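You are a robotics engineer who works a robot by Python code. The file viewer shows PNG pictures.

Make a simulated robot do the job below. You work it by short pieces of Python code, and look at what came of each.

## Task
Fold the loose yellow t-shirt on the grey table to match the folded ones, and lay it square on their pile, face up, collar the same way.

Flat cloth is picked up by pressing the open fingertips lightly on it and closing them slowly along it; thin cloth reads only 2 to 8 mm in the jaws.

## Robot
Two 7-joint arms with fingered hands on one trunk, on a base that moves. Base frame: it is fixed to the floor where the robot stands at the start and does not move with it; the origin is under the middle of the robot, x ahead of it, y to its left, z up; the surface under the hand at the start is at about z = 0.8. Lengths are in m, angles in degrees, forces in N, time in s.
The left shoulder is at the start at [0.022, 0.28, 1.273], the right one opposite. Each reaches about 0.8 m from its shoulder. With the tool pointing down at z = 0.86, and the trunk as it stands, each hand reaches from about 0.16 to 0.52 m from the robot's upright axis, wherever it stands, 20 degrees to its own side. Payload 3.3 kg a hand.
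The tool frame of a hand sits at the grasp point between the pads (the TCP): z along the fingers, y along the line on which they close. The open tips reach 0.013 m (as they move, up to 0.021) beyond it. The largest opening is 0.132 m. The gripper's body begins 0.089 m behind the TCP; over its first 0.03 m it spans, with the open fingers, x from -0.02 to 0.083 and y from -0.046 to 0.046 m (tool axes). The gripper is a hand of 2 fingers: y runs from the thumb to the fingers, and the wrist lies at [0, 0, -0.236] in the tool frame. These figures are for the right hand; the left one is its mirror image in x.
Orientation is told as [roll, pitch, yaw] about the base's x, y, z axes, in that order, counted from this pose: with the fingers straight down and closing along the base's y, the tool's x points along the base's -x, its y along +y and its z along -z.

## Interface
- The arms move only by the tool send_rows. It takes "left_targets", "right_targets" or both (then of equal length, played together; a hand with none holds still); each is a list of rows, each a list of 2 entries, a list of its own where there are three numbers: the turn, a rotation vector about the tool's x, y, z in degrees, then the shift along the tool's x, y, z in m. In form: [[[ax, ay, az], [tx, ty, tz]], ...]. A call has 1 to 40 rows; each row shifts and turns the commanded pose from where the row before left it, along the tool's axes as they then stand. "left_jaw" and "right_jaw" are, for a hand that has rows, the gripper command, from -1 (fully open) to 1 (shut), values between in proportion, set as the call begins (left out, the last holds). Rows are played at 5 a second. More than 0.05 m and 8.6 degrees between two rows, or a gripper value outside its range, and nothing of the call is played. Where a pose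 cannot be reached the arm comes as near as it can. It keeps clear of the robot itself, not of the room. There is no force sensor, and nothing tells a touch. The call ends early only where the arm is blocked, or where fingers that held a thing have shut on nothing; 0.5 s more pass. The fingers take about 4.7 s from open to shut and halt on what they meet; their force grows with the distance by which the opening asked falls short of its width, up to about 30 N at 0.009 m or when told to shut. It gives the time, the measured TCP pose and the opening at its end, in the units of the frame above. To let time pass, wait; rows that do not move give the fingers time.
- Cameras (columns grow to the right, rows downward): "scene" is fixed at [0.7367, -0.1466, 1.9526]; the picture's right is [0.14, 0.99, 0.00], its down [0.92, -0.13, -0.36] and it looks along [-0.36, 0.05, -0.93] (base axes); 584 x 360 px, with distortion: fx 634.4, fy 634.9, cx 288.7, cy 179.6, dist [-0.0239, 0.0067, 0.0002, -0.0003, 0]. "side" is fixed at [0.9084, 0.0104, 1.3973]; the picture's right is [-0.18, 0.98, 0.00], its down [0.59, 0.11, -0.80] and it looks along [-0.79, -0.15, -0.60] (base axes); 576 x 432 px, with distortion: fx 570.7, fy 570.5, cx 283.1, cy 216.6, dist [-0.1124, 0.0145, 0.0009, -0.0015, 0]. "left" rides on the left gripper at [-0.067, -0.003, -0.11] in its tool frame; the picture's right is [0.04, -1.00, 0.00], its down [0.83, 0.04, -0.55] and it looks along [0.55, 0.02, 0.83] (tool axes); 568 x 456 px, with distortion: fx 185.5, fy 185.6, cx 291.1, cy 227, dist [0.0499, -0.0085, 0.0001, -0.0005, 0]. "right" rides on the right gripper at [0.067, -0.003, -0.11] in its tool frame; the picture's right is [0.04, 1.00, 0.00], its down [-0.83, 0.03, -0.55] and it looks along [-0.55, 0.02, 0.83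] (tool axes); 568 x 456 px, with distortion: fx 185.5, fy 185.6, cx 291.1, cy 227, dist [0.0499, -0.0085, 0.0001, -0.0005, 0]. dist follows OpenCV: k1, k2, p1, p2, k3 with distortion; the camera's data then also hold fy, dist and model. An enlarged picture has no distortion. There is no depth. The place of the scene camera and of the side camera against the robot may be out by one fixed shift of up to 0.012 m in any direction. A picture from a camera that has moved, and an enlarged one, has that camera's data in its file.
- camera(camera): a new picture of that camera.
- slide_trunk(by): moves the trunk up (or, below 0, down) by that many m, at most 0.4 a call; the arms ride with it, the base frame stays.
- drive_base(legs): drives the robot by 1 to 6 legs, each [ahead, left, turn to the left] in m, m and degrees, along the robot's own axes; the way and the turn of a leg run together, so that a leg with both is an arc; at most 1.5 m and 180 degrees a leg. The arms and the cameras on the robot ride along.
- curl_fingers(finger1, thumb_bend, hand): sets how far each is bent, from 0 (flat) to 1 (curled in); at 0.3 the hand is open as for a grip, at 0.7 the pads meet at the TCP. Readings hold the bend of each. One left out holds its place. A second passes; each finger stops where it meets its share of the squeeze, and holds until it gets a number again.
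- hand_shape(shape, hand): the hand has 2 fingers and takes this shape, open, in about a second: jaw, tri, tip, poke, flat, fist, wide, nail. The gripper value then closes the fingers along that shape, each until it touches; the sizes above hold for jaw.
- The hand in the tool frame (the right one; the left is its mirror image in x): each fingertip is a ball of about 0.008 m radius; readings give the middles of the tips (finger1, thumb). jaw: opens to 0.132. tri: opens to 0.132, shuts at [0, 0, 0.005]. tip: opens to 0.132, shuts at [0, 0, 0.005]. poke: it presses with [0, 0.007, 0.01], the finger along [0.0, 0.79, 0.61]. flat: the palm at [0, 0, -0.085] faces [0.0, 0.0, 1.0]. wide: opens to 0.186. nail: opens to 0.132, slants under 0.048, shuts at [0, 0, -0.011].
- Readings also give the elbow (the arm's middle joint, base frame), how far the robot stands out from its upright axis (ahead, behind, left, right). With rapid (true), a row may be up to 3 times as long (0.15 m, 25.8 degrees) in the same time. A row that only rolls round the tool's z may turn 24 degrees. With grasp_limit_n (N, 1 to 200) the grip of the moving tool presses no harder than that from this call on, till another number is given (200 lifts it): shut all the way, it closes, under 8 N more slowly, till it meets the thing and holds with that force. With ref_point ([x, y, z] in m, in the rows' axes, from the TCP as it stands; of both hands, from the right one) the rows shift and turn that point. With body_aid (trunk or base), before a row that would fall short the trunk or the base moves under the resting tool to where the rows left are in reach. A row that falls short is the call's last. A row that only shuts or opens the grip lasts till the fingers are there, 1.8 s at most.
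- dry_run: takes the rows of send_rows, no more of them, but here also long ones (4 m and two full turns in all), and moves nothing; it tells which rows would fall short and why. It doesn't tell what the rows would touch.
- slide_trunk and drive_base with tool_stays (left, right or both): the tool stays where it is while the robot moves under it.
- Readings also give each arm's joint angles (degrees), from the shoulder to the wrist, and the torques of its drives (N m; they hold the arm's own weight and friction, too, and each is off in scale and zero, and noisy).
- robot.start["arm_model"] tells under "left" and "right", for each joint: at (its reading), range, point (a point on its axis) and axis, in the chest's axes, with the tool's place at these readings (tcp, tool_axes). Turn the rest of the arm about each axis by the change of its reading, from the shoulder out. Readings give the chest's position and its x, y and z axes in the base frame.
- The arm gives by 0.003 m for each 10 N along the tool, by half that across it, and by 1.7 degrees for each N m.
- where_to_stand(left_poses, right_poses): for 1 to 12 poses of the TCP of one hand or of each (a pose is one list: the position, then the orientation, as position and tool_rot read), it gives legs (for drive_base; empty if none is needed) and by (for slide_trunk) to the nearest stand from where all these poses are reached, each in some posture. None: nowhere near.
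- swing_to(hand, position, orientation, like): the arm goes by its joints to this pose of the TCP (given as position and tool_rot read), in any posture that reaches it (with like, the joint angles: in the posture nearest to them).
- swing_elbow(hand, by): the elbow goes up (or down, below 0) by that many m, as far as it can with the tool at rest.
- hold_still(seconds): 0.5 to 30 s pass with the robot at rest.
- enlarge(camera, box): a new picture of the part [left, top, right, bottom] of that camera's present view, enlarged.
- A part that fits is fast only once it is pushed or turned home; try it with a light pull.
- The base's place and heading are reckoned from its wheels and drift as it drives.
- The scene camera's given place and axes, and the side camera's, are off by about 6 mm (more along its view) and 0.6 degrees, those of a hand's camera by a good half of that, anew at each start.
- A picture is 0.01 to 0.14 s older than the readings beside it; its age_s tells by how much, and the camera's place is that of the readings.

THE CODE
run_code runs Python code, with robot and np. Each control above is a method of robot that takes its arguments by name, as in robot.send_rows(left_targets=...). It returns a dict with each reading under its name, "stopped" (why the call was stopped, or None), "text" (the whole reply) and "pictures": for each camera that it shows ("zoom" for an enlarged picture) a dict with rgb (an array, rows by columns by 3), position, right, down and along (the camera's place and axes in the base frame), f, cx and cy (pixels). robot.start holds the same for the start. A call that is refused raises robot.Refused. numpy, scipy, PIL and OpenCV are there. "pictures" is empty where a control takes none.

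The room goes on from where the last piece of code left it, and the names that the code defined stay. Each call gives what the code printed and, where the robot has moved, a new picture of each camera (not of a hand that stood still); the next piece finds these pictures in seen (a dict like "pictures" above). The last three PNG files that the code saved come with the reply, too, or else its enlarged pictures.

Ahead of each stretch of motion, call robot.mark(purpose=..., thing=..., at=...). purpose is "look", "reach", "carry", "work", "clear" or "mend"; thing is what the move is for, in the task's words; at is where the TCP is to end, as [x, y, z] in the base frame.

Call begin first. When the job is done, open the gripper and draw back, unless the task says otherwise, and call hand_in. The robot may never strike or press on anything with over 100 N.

Request:
begin()

```text
The code runs in /workdir/runs/start0.
clock: 0.0
left_position: [0.4034, 0.0691, 1.0756]
left_tool_rot: [0.2, 0.2, 0.0]
left_gripper_width: 0.132
left_shape: jaw
left_bend: [0.3, 0.3]
left_fingertips: [[0.0003, 0.0736, 0.0047], [0.0002, -0.0756, 0.0049]]
left_joint angles: [122.3, -2.5, -114.9, 81.6, -68.7, 35.1, -96.3]
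left_joint torques: [12.27, 2.99, 3.71, -2.48, 0.02, -0.07, 0.0]
left_elbow: [0.275, 0.242, 1.415]
right_position: [0.3586, -0.2513, 1.1563]
right_tool_rot: [0.0, 0.1, 0.0]
right_gripper_width: 0.132
right_shape: jaw
right_bend: [0.3, 0.3]
right_fingertips: [[0.0001, 0.0733, 0.0052], [-0.001, -0.0736, 0.0051]]
right_joint angles: [143.9, 28.4, -123.7, 109.0, -71.1, 41.3, 73.5]
right_joint torques: [10.86, -1.98, 3.16, -2.7, 0.04, -0.03, 0.11]
right_elbow: [0.195, -0.398, 1.478]
trunk travel left (down, up): [-0.554, 0.207]
robot x, y, heading: [0.0004, -0.0008, -0.2]
stands out: [0.5, 0.28, 0.34, 0.47]
chest position: [0.0069, -0.0013, 1.272]
chest axes: [[0.9999, 0.0, -0.0137], [0.0, 1.0, 0.001], [0.0137, -0.001, 0.9999]]
at 0 s; pictures: scene, right, left, side
```

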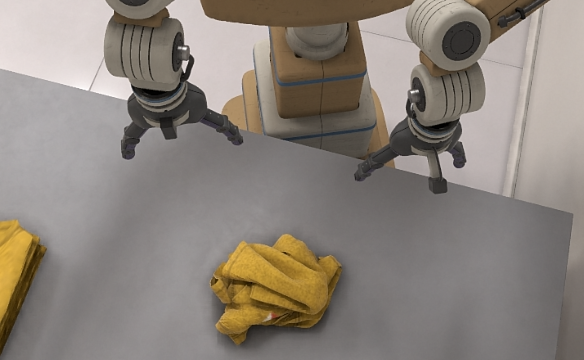

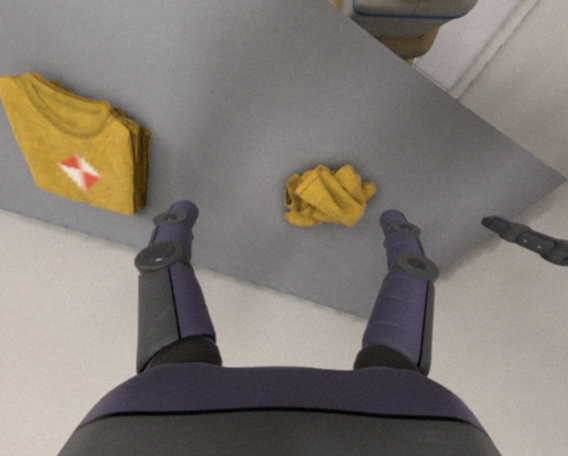

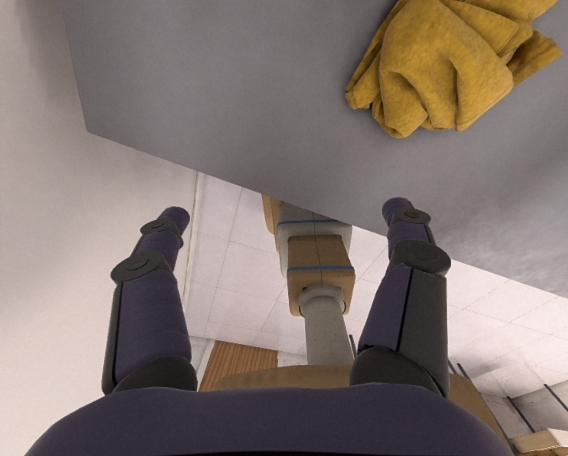

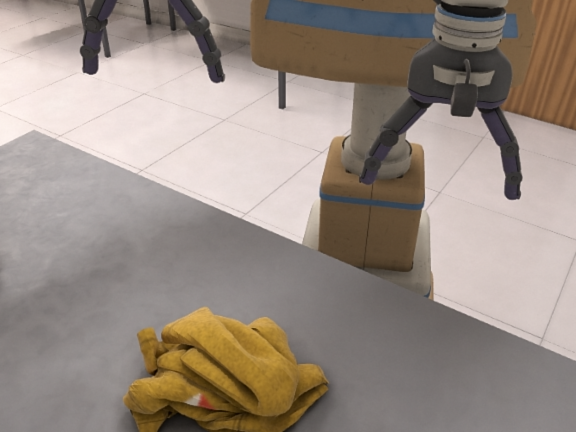

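```python
import numpy as np, cv2, json
from PIL import Image
S=robot.start
print(S.keys())
for k,p in S['pictures'].items():
    print(k,{a:(b if a!='rgb' else b.shape) for a,b in p.items()})
print(json.dumps(S['arm_model'],default=lambda o:np.array(o).tolist()))
r=robot.enlarge(camera='scene',box=[190,215,360,360]); Image.fromarray(r['pictures']['zoom']['rgb']).save('a.png')
print({a:(b if a!='rgb' else b.shape) for a,b in r['pictures']['zoom'].items()})
r=robot.enlarge(camera='side',box=[110,290,340,432]); Image.fromarray(r['pictures']['zoom']['rgb']).save('b.png')
r=robot.enlarge(camera='right',box=[0,50,180,230]); Image.fromarray(r['pictures']['zoom']['rgb']).save('c.png')
```

```text
dict_keys(['stopped', 'text', 'clock', 'left_position', 'left_tool_rot', 'left_gripper_width', 'left_shape', 'left_bend', 'left_fingertips', 'left_joint angles', 'left_joint torques', 'left_elbow', 'right_position', 'right_tool_rot', 'right_gripper_width', 'right_shape', 'right_bend', 'right_fingertips', 'right_joint angles', 'right_joint torques', 'right_elbow', 'trunk travel left (down, up)', 'robot x, y, heading', 'stands out', 'chest position', 'chest axes', 'pictures', 'arm_model'])
scene {'position': array([ 0.7367, -0.1466,  1.9526]), 'right': array([0.1355, 0.9908, 0.    ]), 'down': array([ 0.9232, -0.1263, -0.363 ]), 'along': array([-0.3597,  0.0492, -0.9318]), 'f': 634.4, 'cx': 288.7, 'cy': 179.6, 'fy': 634.9, 'dist': array([-0.0239,  0.0067,  0.0002, -0.0003,  0.    ]), 'model': 'radial', 'age_s': 0.029, 'rgb': (360, 584, 3)}
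right {'position': array([ 0.2907, -0.2535,  1.2656]), 'right': array([-4.030e-02,  9.992e-01,  2.000e-04]), 'down': array([0.8331, 0.0335, 0.5521]), 'along': array([ 0.5517,  0.0224, -0.8338]), 'f': 185.5, 'cx': 291.1, 'cy': 227.0, 'fy': 185.6, 'dist': array([ 0.0499, -0.0085,  0.0001, -0.0005,  0.    ]), 'model': 'radial', 'age_s': 0.04, 'rgb': (456, 568, 3)}
left {'position': array([0.4709, 0.0644, 1.1865]), 'right': array([-0.0422, -0.9991, -0.0027]), 'down': array([-0.8304,  0.0335,  0.5562]), 'along': array([-0.5556,  0.0257, -0.8311]), 'f': 185.5, 'cx': 291.1, 'cy': 227.0, 'fy': 185.6, 'dist': array([ 0.0499, -0.0085,  0.0001, -0.0005,  0.    ]), 'model': 'radial', 'age_s': 0.032, 'rgb': (456, 568, 3)}
side {'position': array([0.9084, 0.0104, 1.3973]), 'right': array([-0.1817,  0.9834,  0.    ]), 'down': array([ 0.5888,  0.1088, -0.8009]), 'along': array([-0.7876, -0.1455, -0.5988]), 'f': 570.7, 'cx': 283.1, 'cy': 216.6, 'fy': 570.5, 'dist': array([-0.1124,  0.0145,  0.0009, -0.0015,  0.    ]), 'model': 'radial', 'age_s': 0.054, 'rgb': (432, 576, 3)}
{"left": {"at": [122.32, -2.55, -114.88, 81.64, -68.72, 35.1, -96.27], "range": [[-66.0, 170.0], [-23.0, 147.0], [-147.0, 147.0], [2.0, 144.0], [-84.0, 84.0], [-115.0, 115.0], [-172.0, 172.0]], "point": [[0.0153, 0.2154, 0.0007], [0.0153, 0.2815, 0.0006], [0.0888, 0.2777, 0.0476], [0.266, 0.2431, 0.1465], [0.3507, 0.0667, 0.105], [0.3919, 0.0711, 0.0476], [0.3927, 0.0712, -0.0074]], "axis": [[0.0, -1.0, 0.001], [-0.5377, 0.0009, 0.8431], [-0.8423, 0.0439, -0.5373], [0.5036, 0.4195, -0.7552], [-0.8054, -0.0884, -0.5861], [-0.1086, 0.9941, -0.0007], [-0.0136, -0.0008, 0.9999]], "slides": [false, false, false, false, false, false, false], "tcp": [0.3951, 0.0713, -0.1887], "tool_axes": [[-0.9999, 0.0007, -0.0136], [0.0007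, 1.0, 0.0008], [0.0136, 0.0008, -0.9999]]}, "right": {"at": [143.86, 28.42, -123.74, 108.96, -71.1, 41.29, 73.53], "range": [[-66.0, 170.0], [-23.0, 147.0], [-147.0, 147.0], [2.0, 144.0], [-84.0, 84.0], [-115.0, 115.0], [-172.0, 172.0]], "point": [[0.0152, -0.2129, 0.0011], [0.0152, -0.2789, 0.0012], [0.0603, -0.3204, 0.0635], [0.1848, -0.3966, 0.2086], [0.2994, -0.2351, 0.1806], [0.3451, -0.2484, 0.1282], [0.346, -0.2485, 0.0732]], "axis": [[0.0, -1.0, 0.001], [0.8098, -0.0006, -0.5868], [0.516, -0.4752, 0.7126], [-0.5183, 0.4891, 0.7015], [0.7096, -0.2118, 0.672], [0.2837, 0.9589, 0.0027], [0.0163, -0.002, -0.9999]], "slides": [false, false, false, false, false, false, false], "tcp": [0.3489, -0.2489, -0.1081], "tool_axes": [[-0.9999, 0.0003, -0.0163], [0.0003, 1.0, -0.002], [0.0163, -0.002, -0.9999]]}}
{'position': array([ 0.7367, -0.1466,  1.9526]), 'right': array([0.1355, 0.9908, 0.    ]), 'down': array([ 0.9232, -0.1263, -0.363 ]), 'along': array([-0.3597,  0.0492, -0.9318]), 'f': 1569.9, 'cx': 325.8, 'cy': -87.7, 'age_s': 0.029, 'rgb': (359, 584, 3)}
at 0 s; pictures: a.png, b.png, c.png
```

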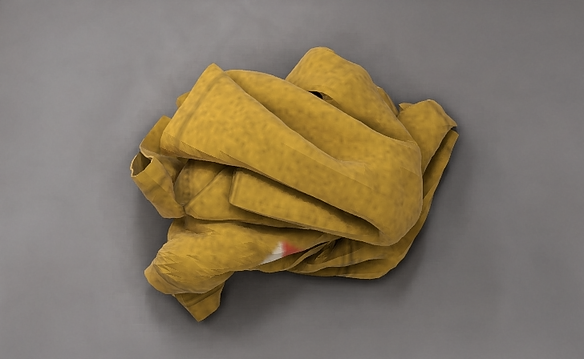

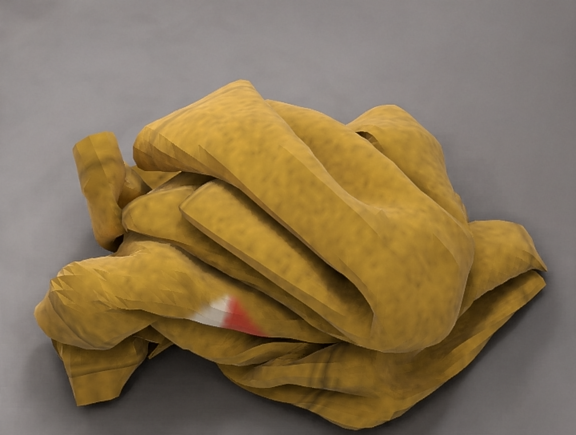

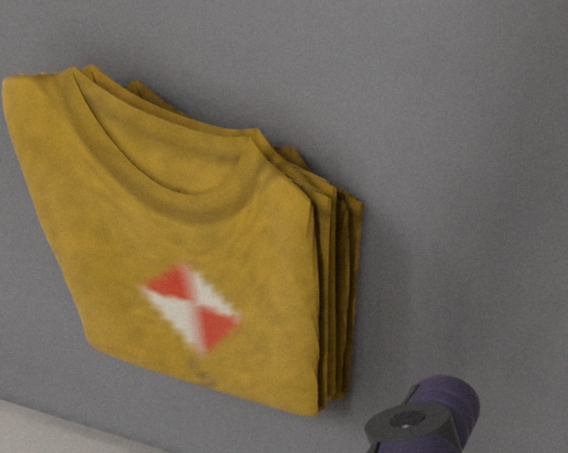

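```python
from PIL import ImageDraw
from scipy.spatial.transform import Rotation as Rot
def Kof(p): return np.array([[p['f'],0,p['cx']],[0,p.get('fy',p['f']),p['cy']],[0,0,1.]])
def Dof(p): return np.array(p.get('dist',np.zeros(5)),float)
def Rof(p): return np.array([p['right'],p['down'],p['along']],float)
def ray(p,uv):
    n=cv2.undistortPointsIter(np.array([[uv]],float),Kof(p),Dof(p),None,None,(cv2.TERM_CRITERIA_COUNT,100,1e-9))[0,0]
    d=Rof(p).T@np.array([n[0],n[1],1.]); return d/np.linalg.norm(d)
def onz(p,uv,z=0.8):
    d=ray(p,uv); o=np.array(p['position']); return o+d*(z-o[2])/d[2]
def proj(p,X):
    X=np.atleast_2d(np.array(X,float)); c=(X-np.array(p['position']))@Rof(p).T
    x=c[:,0]/c[:,2]; y=c[:,1]/c[:,2]; k=Dof(p); r2=x*x+y*y
    f=1+k[0]*r2+k[1]*r2**2+k[4]*r2**3
    xd=x*f+2*k[2]*x*y+k[3]*(r2+2*x*x); yd=y*f+k[2]*(r2+2*y*y)+2*k[3]*x*y
    K=Kof(p); uv=np.c_[K[0,0]*xd+K[0,2],K[1,1]*yd+K[1,2]]
    uv[(c[:,2]<=0.01)|(r2>5)]=-1e4
    return uv
def tri(*obs):
    A=np.zeros((3,3));b=np.zeros(3);L=[]
    for p,uv in obs:
        d=ray(p,uv);o=np.array(p['position']);M=np.eye(3)-np.outer(d,d);A+=M;b+=M@o;L.append((o,M))
    X=np.linalg.solve(A,b); return X,[round(float(np.linalg.norm(M@(X-o))),4) for o,M in L]
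def topmap(p,xr=(0.1,1.1),yr=(-1.0,0.5),z=0.8,s=600,grid=0.1,name=None):
    # picture: columns = +y, rows = +x (as the scene camera)
    H=int((xr[1]-xr[0])*s);W=int((yr[1]-yr[0])*s)
    Y,X=np.meshgrid(yr[0]+np.arange(W)/s,xr[0]+np.arange(H)/s)
    uv=proj(p,np.c_[X.ravel(),Y.ravel(),np.full(X.size,z)]).astype(np.float32)
    im=cv2.remap(np.ascontiguousarray(p['rgb']),uv[:,0].reshape(H,W),uv[:,1].reshape(H,W),cv2.INTER_CUBIC)
    I=Image.fromarray(im); 
    if grid:
        d=ImageDraw.Draw(I,'RGBA')
        for x in np.arange(np.ceil(xr[0]/grid)*grid,xr[1],grid):
            d.line([(0,(x-xr[0])*s),(W,(x-xr[0])*s)],fill=(0,255,255,70)); d.text((2,(x-xr[0])*s),'%.2f'%x,fill=(0,255,255,255))
        for y in np.arange(np.ceil(yr[0]/grid)*grid,yr[1],grid):
            d.line([((y-yr[0])*s,0),((y-yr[0])*s,H)],fill=(0,255,255,70)); d.text(((y-yr[0])*s+2,2),'%.2f'%y,fill=(0,255,255,255))
    if name: I.save(name)
    return I
P0=S['pictures']
topmap(P0['scene'],name='a.png');topmap(P0['right'],name='b.png');topmap(P0['left'],name='c.png')
print('corner',tri((P0['scene'],(573,213)),(P0['right'],(566,179)),(P0['left'],(87,132))))
print('corner',tri((P0['scene'],(573,213)),(P0['left'],(87,132))))
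print(onz(P0['side'],(34,130)),onz(P0['side'],(576,362)),onz(P0['scene'],(0,69)),onz(P0['scene'],(573,213)),onz(P0['scene'],(559,359)))
print(onz(P0['right'],(0,209)),onz(P0['right'],(365,320)),onz(P0['right'],(250,285)))
```

```text
corner (array([0.43288943, 0.45052336, 0.78428091]), [0.0041, 0.0048, 0.0014])
corner (array([0.429797  , 0.45563727, 0.7794322 ]), [0.0014, 0.0014])
[-0.09697265 -0.7474395   0.8       ] [0.37167442 0.31180499 0.8       ] [-0.03774794 -0.65349117  0.8       ] [0.43381122 0.44581654 0.8       ] [0.69302261 0.34127224 0.8       ]
[ 0.57243883 -1.01471083  0.8       ] [1.07433296 0.10278218 0.8       ] [ 0.86622358 -0.3848468   0.8       ]
at 0 s; pictures: a.png, b.png, c.png
```

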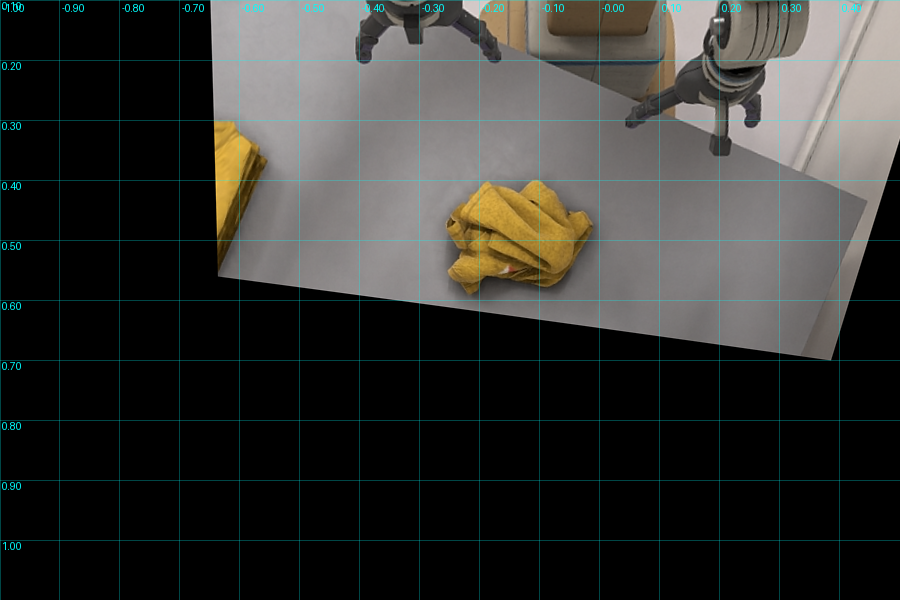

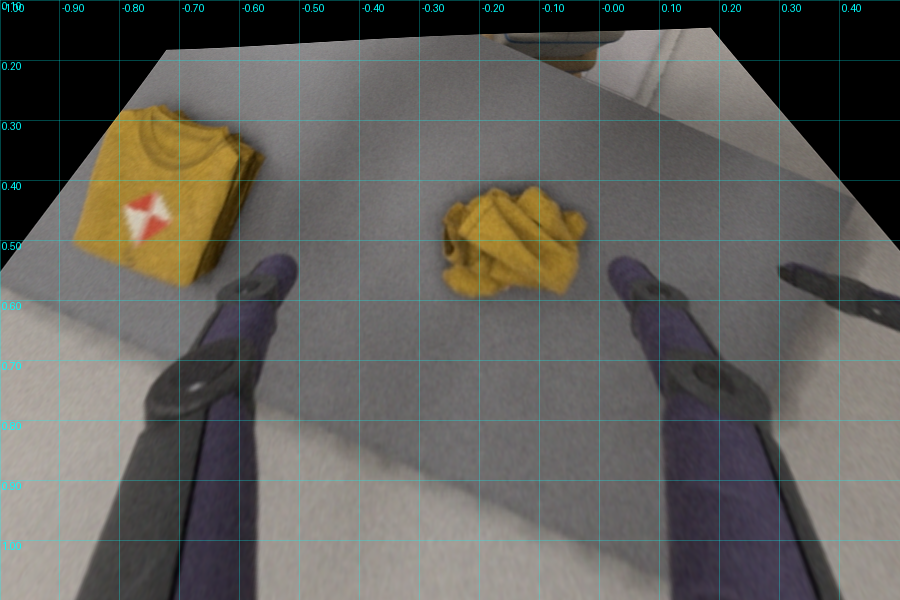

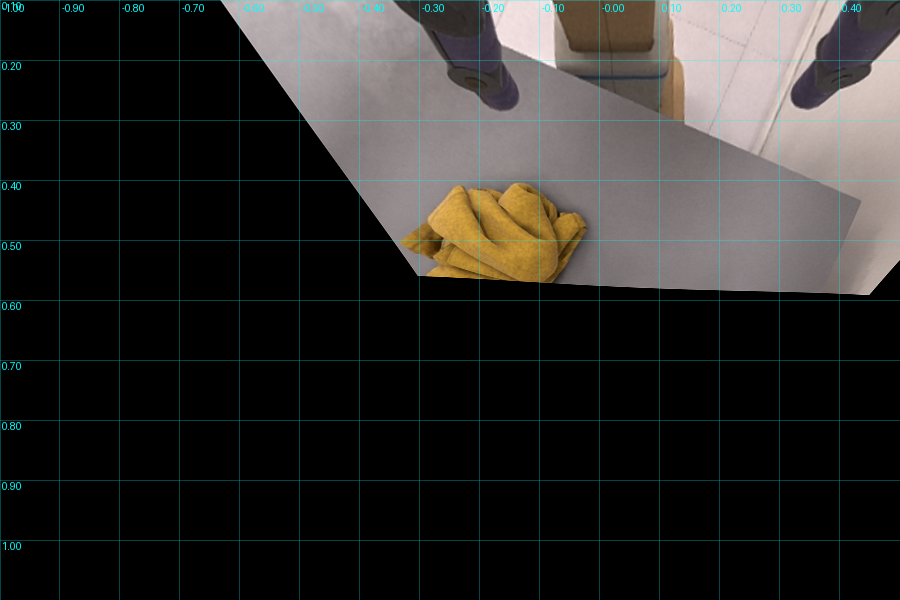

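```python
def zoom(cam,box,name=None,scale=1.0):
    r=robot.enlarge(camera=cam,box=[int(b) for b in box]); p=r['pictures']['zoom']
    if name:
        I=Image.fromarray(p['rgb'])
        if scale!=1: I=I.resize((int(I.width*scale),int(I.height*scale)),Image.LANCZOS)
        I.save(name)
    return p
def enh(rgb,g=1.0):
    lab=cv2.cvtColor(np.ascontiguousarray(rgb),cv2.COLOR_RGB2LAB); cl=cv2.createCLAHE(clipLimit=2.0*g,tileGridSize=(4,4)); lab[...,0]=cl.apply(lab[...,0]); return cv2.cvtColor(lab,cv2.COLOR_LAB2RGB)
def mosaic(cam,box,nx,ny,name=None,e=0):
    # several enlargements merged into one undistorted large picture
    ps=[]
    xs=np.linspace(box[0],box[2],nx+1);ys=np.linspace(box[1],box[3],ny+1)
    for i in range(nx):
        for j in range(ny):
            ps.append(zoom(cam,[xs[i]-2,ys[j]-2,xs[i+1]+2,ys[j+1]+2]))
    f=np.mean([p['f'] for p in ps])
    ext=np.array([[(-p['cx'])/p['f'],(-p['cy'])/p['f'],(p['rgb'].shape[1]-1-p['cx'])/p['f'],(p['rgb'].shape[0]-1-p['cy'])/p['f']] for p in ps])
    x0,y0=ext[:,0].min(),ext[:,1].min();x1,y1=ext[:,2].max(),ext[:,3].max()
    f=min(f,1300/(x1-x0),1100/(y1-y0))
    W=int((x1-x0)*f);H=int((y1-y0)*f); out=np.zeros((H,W,3),np.uint8)
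    U,V=np.meshgrid(np.arange(W)/f+x0,np.arange(H)/f+y0)
    for p in ps:
        u=(U*p['f']+p['cx']).astype(np.float32);v=(V*p['f']+p['cy']).astype(np.float32)
        m=(u>=0)&(v>=0)&(u<=p['rgb'].shape[1]-1)&(v<=p['rgb'].shape[0]-1)
        out[m]=cv2.remap(np.ascontiguousarray(p['rgb']),u,v,cv2.INTER_CUBIC,borderMode=cv2.BORDER_REPLICATE)[m]
    q={k:ps[0][k] for k in ['position','right','down','along']}; q.update(f=f,cx=-x0*f,cy=-y0*f,rgb=out)
    if name: Image.fromarray(enh(out,e) if e else out).save(name)
    return q
Zs=mosaic('scene',[205,230,347,350],2,2,'a.png',0.6)
Zd=mosaic('side',[118,302,334,428],2,2,'b.png',0.6)
Zl=mosaic('left',[340,4,564,144],2,2,'c.png',0.6)
```

```text
at 0 s; pictures: a.png, b.png, c.png
```

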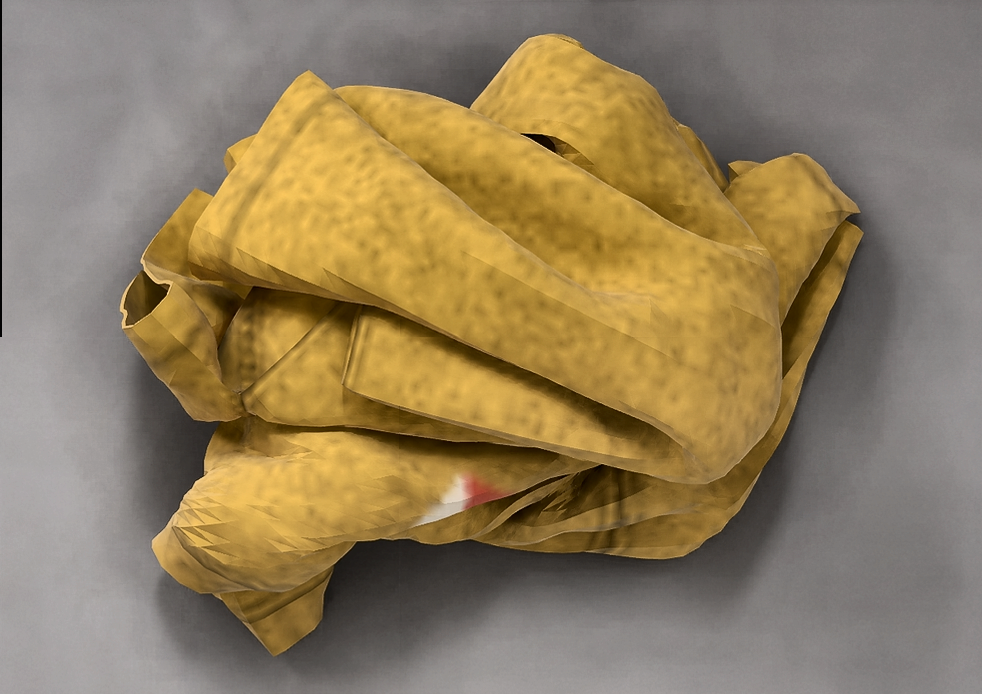

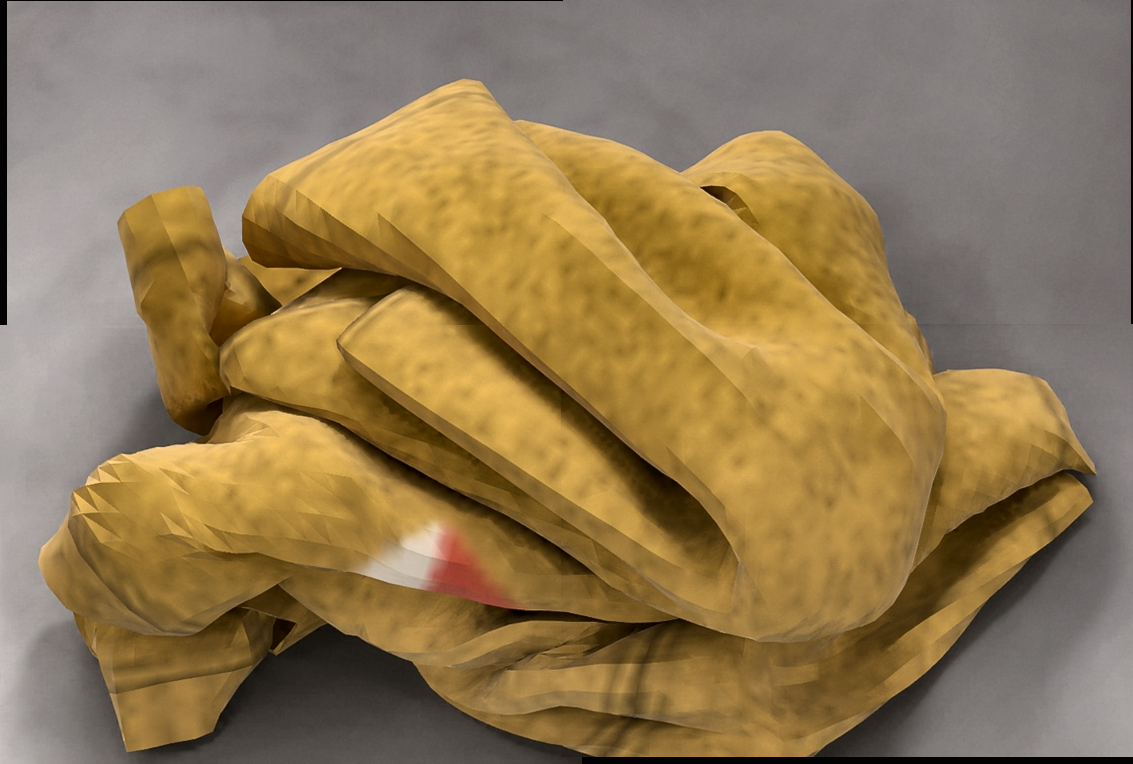

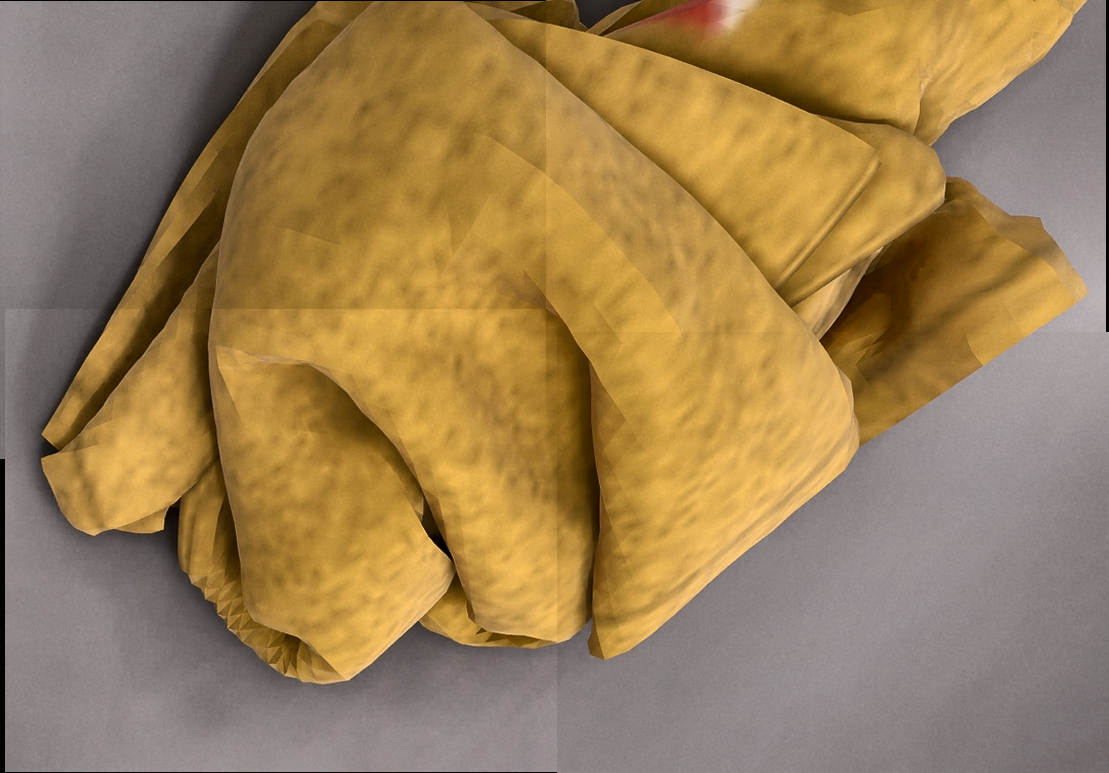

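```python
Zp=mosaic('scene',[2,205,102,358],1,3,'a.png',0.5)
Zr=mosaic('right',[2,60,170,228],2,2,'b.png',0.5)
TH=np.radians(23.5); U=np.array([np.sin(TH),np.cos(TH),0]); V=np.array([np.cos(TH),-np.sin(TH),0])
def vu(X): X=np.array(X); return np.array([X@V,X@U,X[2]]).round(4)
for uv in [(540,10),(513,195)]: print('wall foot',vu(onz(P0['scene'],uv,0)))
for uv in [(197,175),(188,330)]: print('wall foot L',vu(onz(P0['left'],uv,0)))
print('hem corner',tri((Zs,(306,71)),(Zd,(468,80)),(Zl,(600,658))))
print('hem corner2',tri((Zs,(190,245)),(Zd,(245,215)),(Zl,(855,420))))
print('seam corner',tri((Zs,(344,385)),(Zd,(338,343)),(Zl,(879,160))))
print('right tip',tri((Zs,(860,212)),(Zd,(1096,472)),(Zl,(42,458))))
print('right tip2',tri((Zs,(863,233)),(Zd,(1092,505)),(Zl,(43,436))))
print('low tip',tri((Zs,(275,656)),(Zd,(127,751))))
print('pedestal',tri((P0['scene'],(278,118)),(P0['side'],(319,262))))
```

```text
wall foot [-0.9004  0.6682  0.    ]
wall foot [-0.1456  0.6768  0.    ]
wall foot L [-0.1798  0.6701  0.    ]
wall foot L [-2.1347  0.5707  0.    ]
hem corner (array([ 0.41869142, -0.18394213,  0.86384884]), [0.0025, 0.0019, 0.0007])
hem corner2 (array([ 0.47252103, -0.22478585,  0.8657847 ]), [0.0026, 0.0028, 0.0014])
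seam corner (array([ 0.52272339, -0.1822139 ,  0.88741472]), [0.0037, 0.0033, 0.0021])
right tip (array([ 0.47799351, -0.01527827,  0.82560597]), [0.0027, 0.0028, 0.0045])
right tip2 (array([ 0.48384875, -0.01540046,  0.82110993]), [0.0029, 0.0029, 0.0051])
low tip (array([ 0.59200563, -0.21380476,  0.82680661]), [0.0038, 0.0038])
pedestal (array([ 0.09114514, -0.07694948,  0.67495546]), [0.0061, 0.0061])
at 0 s; pictures: a.png, b.png
```

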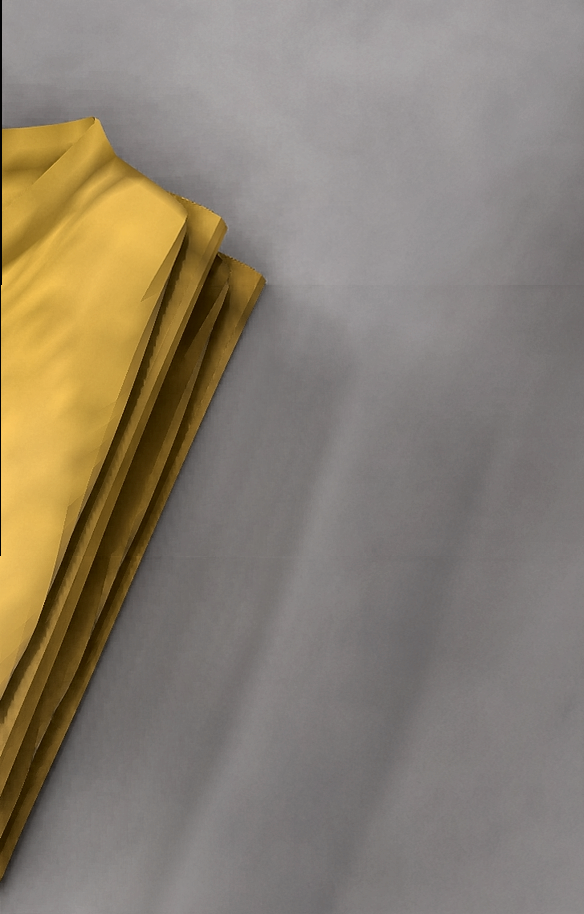

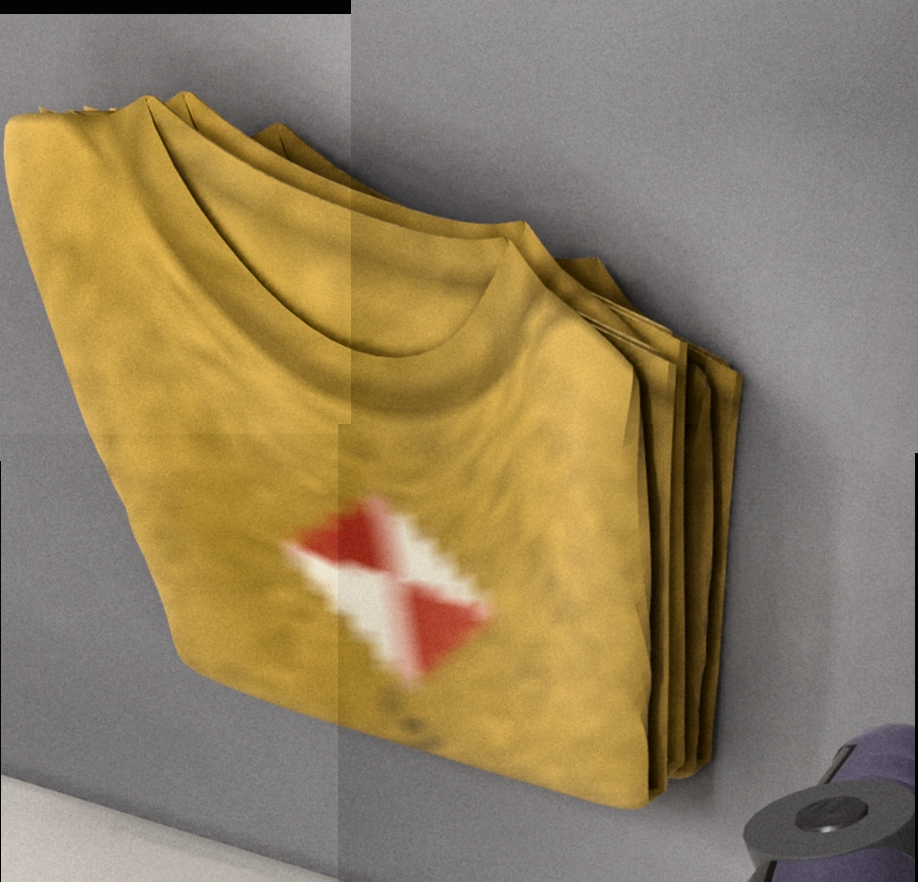

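```python
for nm,a,b in [('collar tip',(96,118),(507,238)),('top corner',(186,213),(635,370)),('mid corner',(226,225),(687,342)),('bottom corner',(266,280),(742,374))]:
    X,e=tri((Zp,a),(Zr,b)); print(nm,X.round(4),vu(X),e)
for z in (0.84,0.85,0.86):
    print(z,[tuple(vu(onz(Zr,uv,z))[:2]) for uv in [(8,120),(147,96),(507,238),(635,370),(645,808),(180,660),(395,580),(385,357)]])
def topvu(p,vr=(0.15,0.95),ur=(-0.45,0.6),z=0.8,s=900,grid=0.05,name=None):
    # table frame map seen from the robot: up = +v (away), left = +u
    H=int((vr[1]-vr[0])*s);W=int((ur[1]-ur[0])*s)
    Uu,Vv=np.meshgrid(ur[1]-np.arange(W)/s,vr[1]-np.arange(H)/s)
    X=Vv.ravel()[:,None]*V+Uu.ravel()[:,None]*U+np.array([0,0,z])
    out=np.zeros((H,W,3),np.uint8)
    for q in (p if isinstance(p,list) else [p])[::-1]:
        uv=proj(q,X).astype(np.float32);u=uv[:,0].reshape(H,W);v=uv[:,1].reshape(H,W)
        m=(u>=0)&(v>=0)&(u<=q['rgb'].shape[1]-1)&(v<=q['rgb'].shape[0]-1)
        im=cv2.remap(np.ascontiguousarray(q['rgb']),u,v,cv2.INTER_CUBIC,borderMode=cv2.BORDER_REPLICATE); m&=im.sum(2)>0; out[m]=im[m]
    I=Image.fromarray(out)
    if grid:
        d=ImageDraw.Draw(I,'RGBA')
        for v in np.arange(np.ceil(vr[0]/grid)*grid,vr[1],grid):
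            d.line([(0,(vr[1]-v)*s),(W,(vr[1]-v)*s)],fill=(0,255,255,60)); d.text((2,(vr[1]-v)*s),'%.2f'%v,fill=(0,255,255,255))
        for u in np.arange(np.ceil(ur[0]/grid)*grid,ur[1],grid):
            d.line([((ur[1]-u)*s,0),((ur[1]-u)*s,H)],fill=(0,255,255,60)); d.text(((ur[1]-u)*s+2,2),'%.2f'%u,fill=(0,255,255,255))
    if name: I.save(name)
    return I
topvu(Zr,(0.45,0.85),(-0.68,-0.28),0.85,2000,name='a.png')
topvu([P0['scene'],P0['right']],ur=(-0.75,0.65),s=800,grid=0.1,name='b.png')
```

```text
collar tip [ 0.3153 -0.5978  0.8396] [ 0.5275 -0.4225  0.8396] [0.0025, 0.0025]
top corner [ 0.3555 -0.5648  0.847 ] [ 0.5512 -0.3762  0.847 ] [0.0019, 0.0019]
mid corner [ 0.3496 -0.5647  0.813 ] [ 0.5458 -0.3784  0.813 ] [0.0023, 0.0023]
bottom corner [ 0.3638 -0.5591  0.7929] [ 0.5566 -0.3677  0.7929] [0.0029, 0.0029]
0.84 [(np.float64(0.5627), np.float64(-0.5772)), (np.float64(0.5341), np.float64(-0.533)), (np.float64(0.5271), np.float64(-0.4252)), (np.float64(0.5543), np.float64(-0.3828)), (np.float64(0.7661), np.float64(-0.3746)), (np.float64(0.7727), np.float64(-0.5646)), (np.float64(0.6887), np.float64(-0.474)), (np.float64(0.5909), np.float64(-0.4688))]
0.85 [(np.float64(0.5581), np.float64(-0.5664)), (np.float64(0.5302), np.float64(-0.5232)), (np.float64(0.5233), np.float64(-0.4179)), (np.float64(0.5499), np.float64(-0.3765)), (np.float64(0.7567), np.float64(-0.3685)), (np.float64(0.7632), np.float64(-0.5541)), (np.float64(0.6811), np.float64(-0.4656)), (np.float64(0.5857), np.float64(-0.4606))]
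0.86 [(np.float64(0.5536), np.float64(-0.5556)), (np.float64(0.5263), np.float64(-0.5134)), (np.float64(0.5196), np.float64(-0.4107)), (np.float64(0.5455), np.float64(-0.3703)), (np.float64(0.7474), np.float64(-0.3624)), (np.float64(0.7537), np.float64(-0.5436)), (np.float64(0.6736), np.float64(-0.4572)), (np.float64(0.5804), np.float64(-0.4523))]
at 0 s; pictures: a.png, b.png
```

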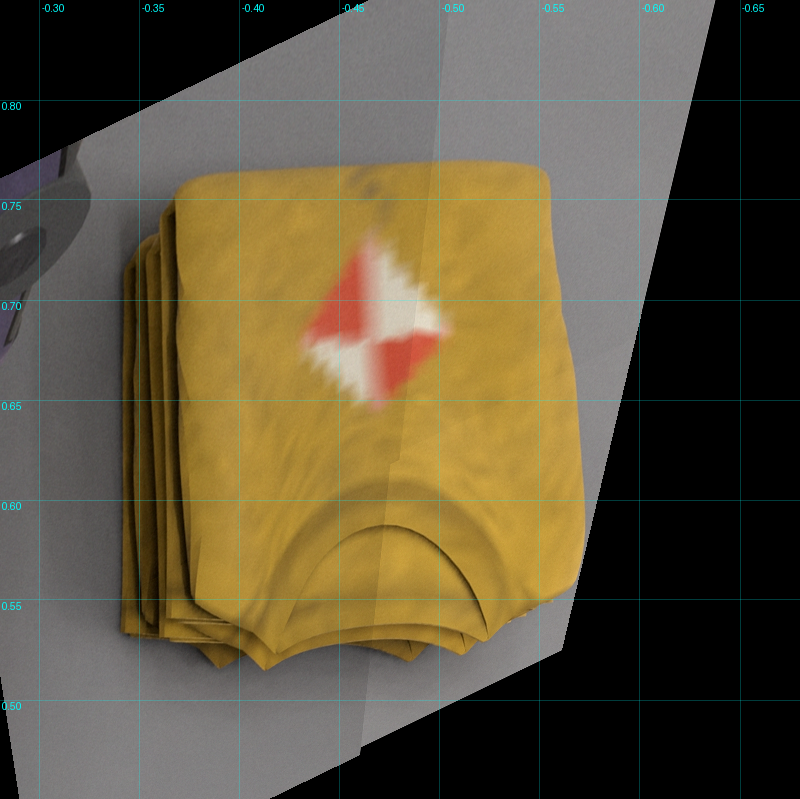

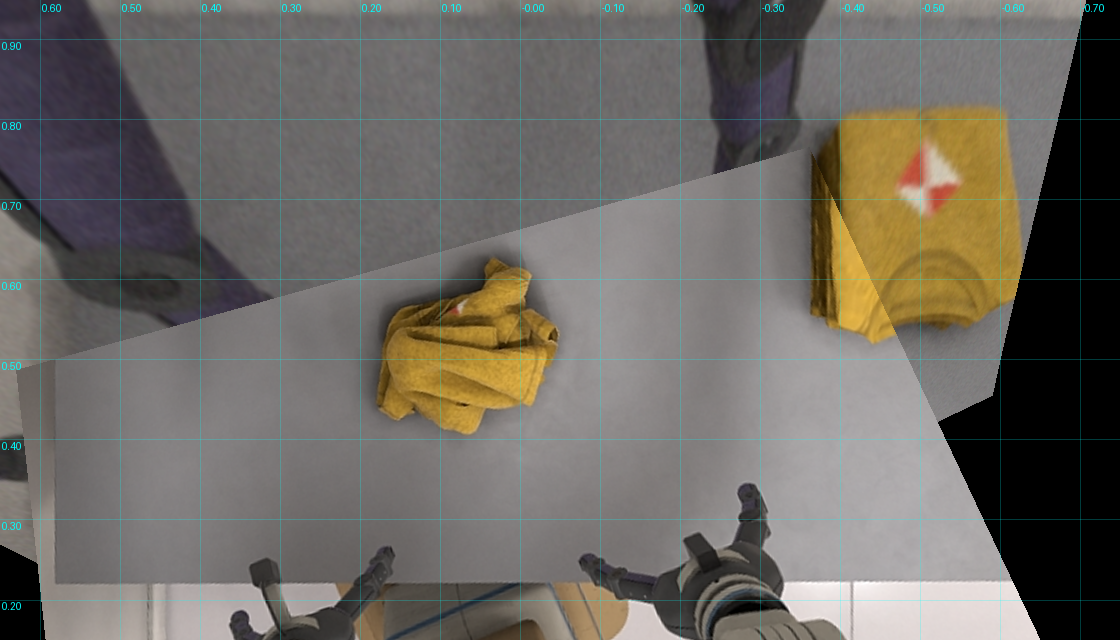

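```python
from scipy.spatial.transform import Slerp
from scipy.interpolate import PchipInterpolator, CubicSpline
RT=np.array([V,U,[0,0,1.]]).T   # table -> base
R0=np.diag([-1.,1,-1])
def B(p): return RT@np.array(p,float)
def T(p): return RT.T@np.array(p,float)
def rpy2R(r): return Rot.from_euler('xyz',r,degrees=True).as_matrix()@R0
def R2rpy(R): return Rot.from_matrix(R@R0.T).as_euler('xyz',degrees=True)
LAST=dict(S)
def upd(r):
    for k,v in r.items():
        if k!='pictures': LAST[k]=v
    return r
def pose(h): # table frame
    return T(LAST[h+'_position']), RT.T@rpy2R(LAST[h+'_tool_rot'])
def ori(yaw=0,tilt=0,az=0):
    # table frame: yaw about the vertical, then the fingers lean by tilt toward azimuth az (0 = away from the robot, 90 = left)
    a=np.radians(az); ax=np.array([np.sin(a),-np.cos(a),0])
    return Rot.from_rotvec(ax*np.radians(tilt)).as_matrix()@Rot.from_euler('z',yaw,degrees=True).as_matrix()@R0
def zy(z,y):
    z=np.array(z,float);z/=np.linalg.norm(z);y=np.array(y,float);y-=z*(y@z);y/=np.linalg.norm(y);return np.c_[np.cross(y,z),y,z]
def tips(h):
    p,R=pose(h); return [p+R@np.array(t) for t in LAST[h+'_fingertips']]
def rep(r=None):
    if r is not None and r.get('stopped'): print('STOPPED',r['stopped'])
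    for h in ('left','right'):
        p,R=pose(h); print(h,'vuz',p.round(4),'z',R[:,2].round(2),'y',R[:,1].round(2),'w',LAST[h+'_gripper_width'],'q',LAST[h+'_joint angles'],'elb',T(LAST[h+'_elbow']).round(2))
    print('t',LAST['clock'],'base',T([*LAST['robot x, y, heading'][:2],0])[:2].round(4),round(LAST['robot x, y, heading'][2]+23.5,2),'chest',T(LAST['chest position']).round(3),LAST['stands out'])
def mark(purpose,thing,at): robot.mark(purpose=purpose,thing=thing,at=[float(x) for x in B(at)])
def plan(start,wps,n=None,vmax=0.04,amax=7.5,ease=True):
    # smooth path through waypoints [(p,R),...]; returns list of poses, one a row
    P=[start]+[(np.array(p,float),R) for p,R in wps]
    d=[max(np.linalg.norm(P[i+1][0]-P[i][0])/vmax,np.degrees(Rot.from_matrix(P[i][1].T@P[i+1][1]).magnitude())/amax,1e-3) for i in range(len(P)-1)]
    s=np.r_[0,np.cumsum(d)]
    fp=PchipInterpolator(s,np.array([p for p,_ in P])); fr=Slerp(s,Rot.from_matrix(np.array([R for _,R in P])))
    m=n or max(1,int(np.ceil(s[-1]+(2 if ease and s[-1]>1.5 else 0))))
    while True:
        w=np.ones(m)
        if ease and m>=4: w[0]=w[-1]=0.35; w[1]=w[-2]=0.75
        t=np.clip(np.cumsum(w)/w.sum()*s[-1],0,s[-1])
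        out=[(fp(x),fr(x).as_matrix()) for x in t]
        rows=torows(start,out)
        if n or all(np.linalg.norm(r[0])<8.55 and np.linalg.norm(r[1])<0.0495 for r in rows): return out
        m+=1
def torows(start,poses):
    rows=[];p,R=start
    for q,Q in poses:
        rows.append([[float(x) for x in Rot.from_matrix(R.T@Q).as_rotvec(degrees=True)],[float(x) for x in R.T@(q-p)]]);p,R=q,Q
    return rows
CMD={}
def cur(h): return CMD.get(h) or pose(h)
def play(L=None,Rr=None,dry=False,**kw):
    # L, Rr: lists of poses (one a row)
    ps={h:w for h,w in (('left',L),('right',Rr)) if w}
    n=max(len(w) for w in ps.values())
    rows={h:torows(cur(h),w+[w[-1]]*(n-len(w))) for h,w in ps.items()}
    if dry:
        r=robot.dry_run(**{h+'_targets':rw[:40] for h,rw in rows.items()}); print('dry',n,r['text'][:700]); return r
    for i in range(0,n,40):
        r=upd(robot.send_rows(**{h+'_targets':rw[i:i+40] for h,rw in rows.items()},**kw))
        if r['stopped']: break
    for h,w in ps.items():
        e=pose(h)[0]-w[-1][0]; ea=np.degrees(Rot.from_matrix(pose(h)[1].T@w[-1][1]).magnitude())
        print(h,'rows',n,'err',e.round(4),round(ea,1),'w',LAST[h+'_gripper_width'])
        CMD[h]=w[-1] if (not r['stopped'] and np.linalg.norm(e)<0.012) else None
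    if r['stopped']: print('STOPPED',r['stopped'],'\n',r['text'][:400])
    return r
def go(L=None,Rr=None,n=None,vmax=0.04,amax=7.5,dry=False,ease=True,**kw):
    ws={h:w for h,w in (('left',L),('right',Rr)) if w}
    m=n or max(len(plan(cur(h),w,None,vmax,amax,ease)) for h,w in ws.items())
    pl={h:plan(cur(h),w,m,vmax,amax,ease) for h,w in ws.items()}
    return play(pl.get('left'),pl.get('right'),dry=dry,**kw)
def jaw(w): return float(np.clip(1-2*w/0.132,-1,1))
mark('reach','loose yellow t-shirt',[0.40,0.07,1.076])
r=upd(robot.drive_base(legs=[[0,0,-23.3]])); print(r['text']); rep(r)
```

```text
clock: 1.7
left_position: [0.3984, -0.0944, 1.0753]
left_tool_rot: [0.2, 0.3, -23.2]
left_gripper_width: 0.132
left_shape: jaw
left_bend: [0.3, 0.3]
left_fingertips: [[0.0003, 0.0736, 0.0047], [0.0002, -0.0756, 0.0049]]
left_joint angles: [122.3, -2.5, -114.9, 81.7, -68.8, 35.2, -96.3]
left_joint torques: [12.15, 2.3, 4.07, -3.04, -0.02, -0.04, 0.0]
left_elbow: [0.348, 0.114, 1.415]
right_position: [0.2312, -0.3716, 1.1565]
right_tool_rot: [0.0, 0.1, -23.2]
right_gripper_width: 0.132
right_shape: jaw
right_bend: [0.3, 0.3]
right_fingertips: [[0.0001, 0.0733, 0.0052], [-0.001, -0.0736, 0.0051]]
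right_joint angles: [143.8, 28.4, -123.7, 108.8, -71.1, 41.4, 73.4]
right_joint torques: [11.33, -1.41, 2.94, -2.46, -0.05, -0.08, 0.06]
right_elbow: [0.022, -0.442, 1.478]
trunk travel left (down, up): [-0.554, 0.207]
robot x, y, heading: [0.0017, -0.0012, -23.4]
stands out: [0.5, 0.3, 0.34, 0.47]
chest position: [0.0062, -0.0034, 1.272]
chest axes: [[0.919, -0.3939, -0.0138], [0.3939, 0.9191, 0.0006], [0.0125, -0.006, 0.9999]]
left vuz [0.403  0.0723 1.0753] z [-0.01  0.   -1.  ] y [-0.01  1.    0.  ] w 0.132 q [122.3, -2.5, -114.9, 81.7, -68.8, 35.2, -96.3] elb [0.27 0.24 1.42]
right vuz [ 0.3602 -0.2486  1.1565] z [-0. -0. -1.] y [-0.01  1.   -0.  ] w 0.132 q [143.8, 28.4, -123.7, 108.8, -71.1, 41.4, 73.4] elb [ 0.2  -0.4   1.48]
t 1.7 base [ 0.002  -0.0004] 0.1 chest [ 7.000e-03 -1.000e-03  1.272e+00] [0.5, 0.3, 0.34, 0.47]
at 2 s; pictures: scene, right, left, side
```

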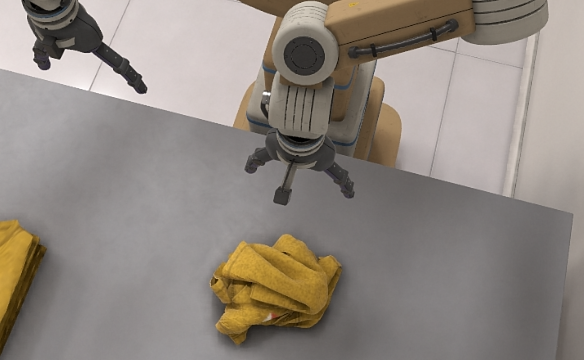

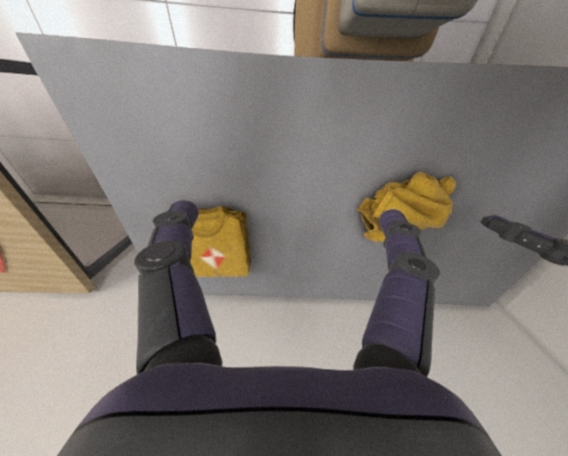

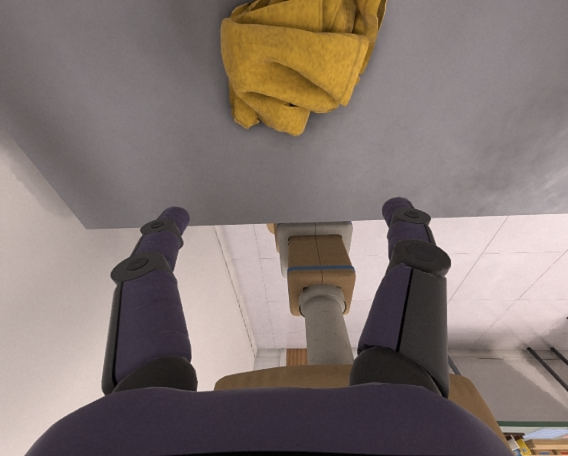

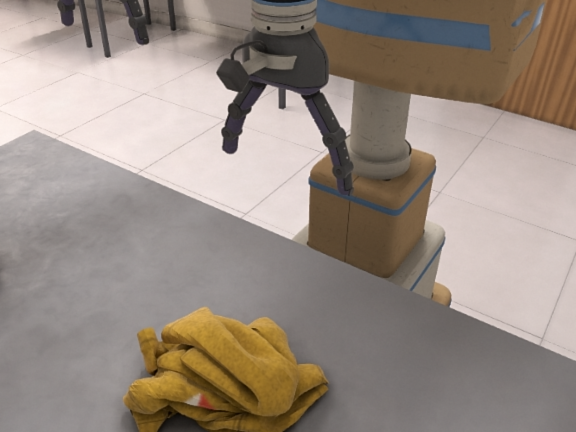

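```python
P1=dict(seen)
Zl2=mosaic('left',[215,2,395,142],2,2,'a.png',0.6)
from scipy.optimize import least_squares
AM=S['arm_model']
def fk(h,q):
    m=AM[h]; Rm=np.eye(3); t=np.zeros(3); pts=[]
    for i in range(7):
        a=np.array(m['axis'][i],float);a/=np.linalg.norm(a);c=np.array(m['point'][i],float)
        pts.append(Rm@c+t)
        Ri=Rot.from_rotvec(a*np.radians(q[i]-m['at'][i])).as_matrix()
        t=t+Rm@(c-Ri@c); Rm=Rm@Ri
    return Rm@np.array(m['tcp'])+t, Rm@np.array(m['tool_axes']).T, pts
def chest(): return T(LAST['chest position']), RT.T@np.array(LAST['chest axes']).T
def ik(h,p,R,q0=None,dc=(0,0,0),w=0.0003):
    c,C=chest(); c=c+np.array(dc); pl=C.T@(np.array(p)-c); Rl=C.T@R
    q0=np.array(q0 if q0 is not None else LAST[h+'_joint angles'],float); rg=np.array(AM[h]['range'],float)
    lo,hi=rg[:,0]+3,rg[:,1]-3
    def f(q):
        a,A,_=fk(h,q); return np.r_[(a-pl)*10,Rot.from_matrix(A.T@Rl).as_rotvec()*2,(q-q0)*w]
    s=least_squares(f,np.clip(q0,lo+.01,hi-.01),bounds=(lo,hi)); a,A,pts=fk(h,s.x)
    return s.x.round(0), round(float(np.linalg.norm(a-pl)),4), round(float(np.degrees(Rot.from_matrix(A.T@Rl).magnitude())),1), (C@pts[3]+c).round(2)
for h in ('left','right'):
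    a,A,_=fk(h,LAST[h+'_joint angles']); c,C=chest(); print(C@a+c,pose(h)[0])
for h in ('left','right'):
    for t in tips(h): print(h,t.round(4),proj(P1['scene'],B(t)).round(1),proj(P1['side'],B(t)).round(1))
Za=zoom('scene',[230,140,370,215],'b.png',1.5); Zb=zoom('side',[205,110,375,205],'c.png',1.5)
for t in tips('left'): print(proj(Za,B(t))*1.5,proj(Zb,B(t))*1.5, Za['f']*1.5*.008/np.linalg.norm(B(t)-Za['position']),Zb['f']*1.5*.008/np.linalg.norm(B(t)-Zb['position']))
```

```text
[0.39848086 0.07352053 1.07767565] [0.40299865 0.07229116 1.0753    ]
[ 0.35588689 -0.24714382  1.15913896] [ 0.36019944 -0.24858874  1.1565    ]
left [0.4023 0.1459 1.0709] [[340.7 192.5]] [[333.3 191.1]]
left [ 0.4032 -0.0033  1.0701] [[244.2 168. ]] [[218.7 150.7]]
right [ 0.3597 -0.1753  1.1513] [[135.1  89.6]] [[130.5  42.5]]
right [ 0.3616 -0.3222  1.1514] [[40.7 66.9]] [[56.4 24.3]]
[[692.03005983 363.15628563]] [[649.755762   497.86634551]] 33.68886481781854 39.54592497459717
[[ 88.53197254 209.67910544]] [[ 70.12707657 293.27915121]] 33.18879254143342 35.185690717378165
at 2 s; pictures: a.png, b.png, c.png
```

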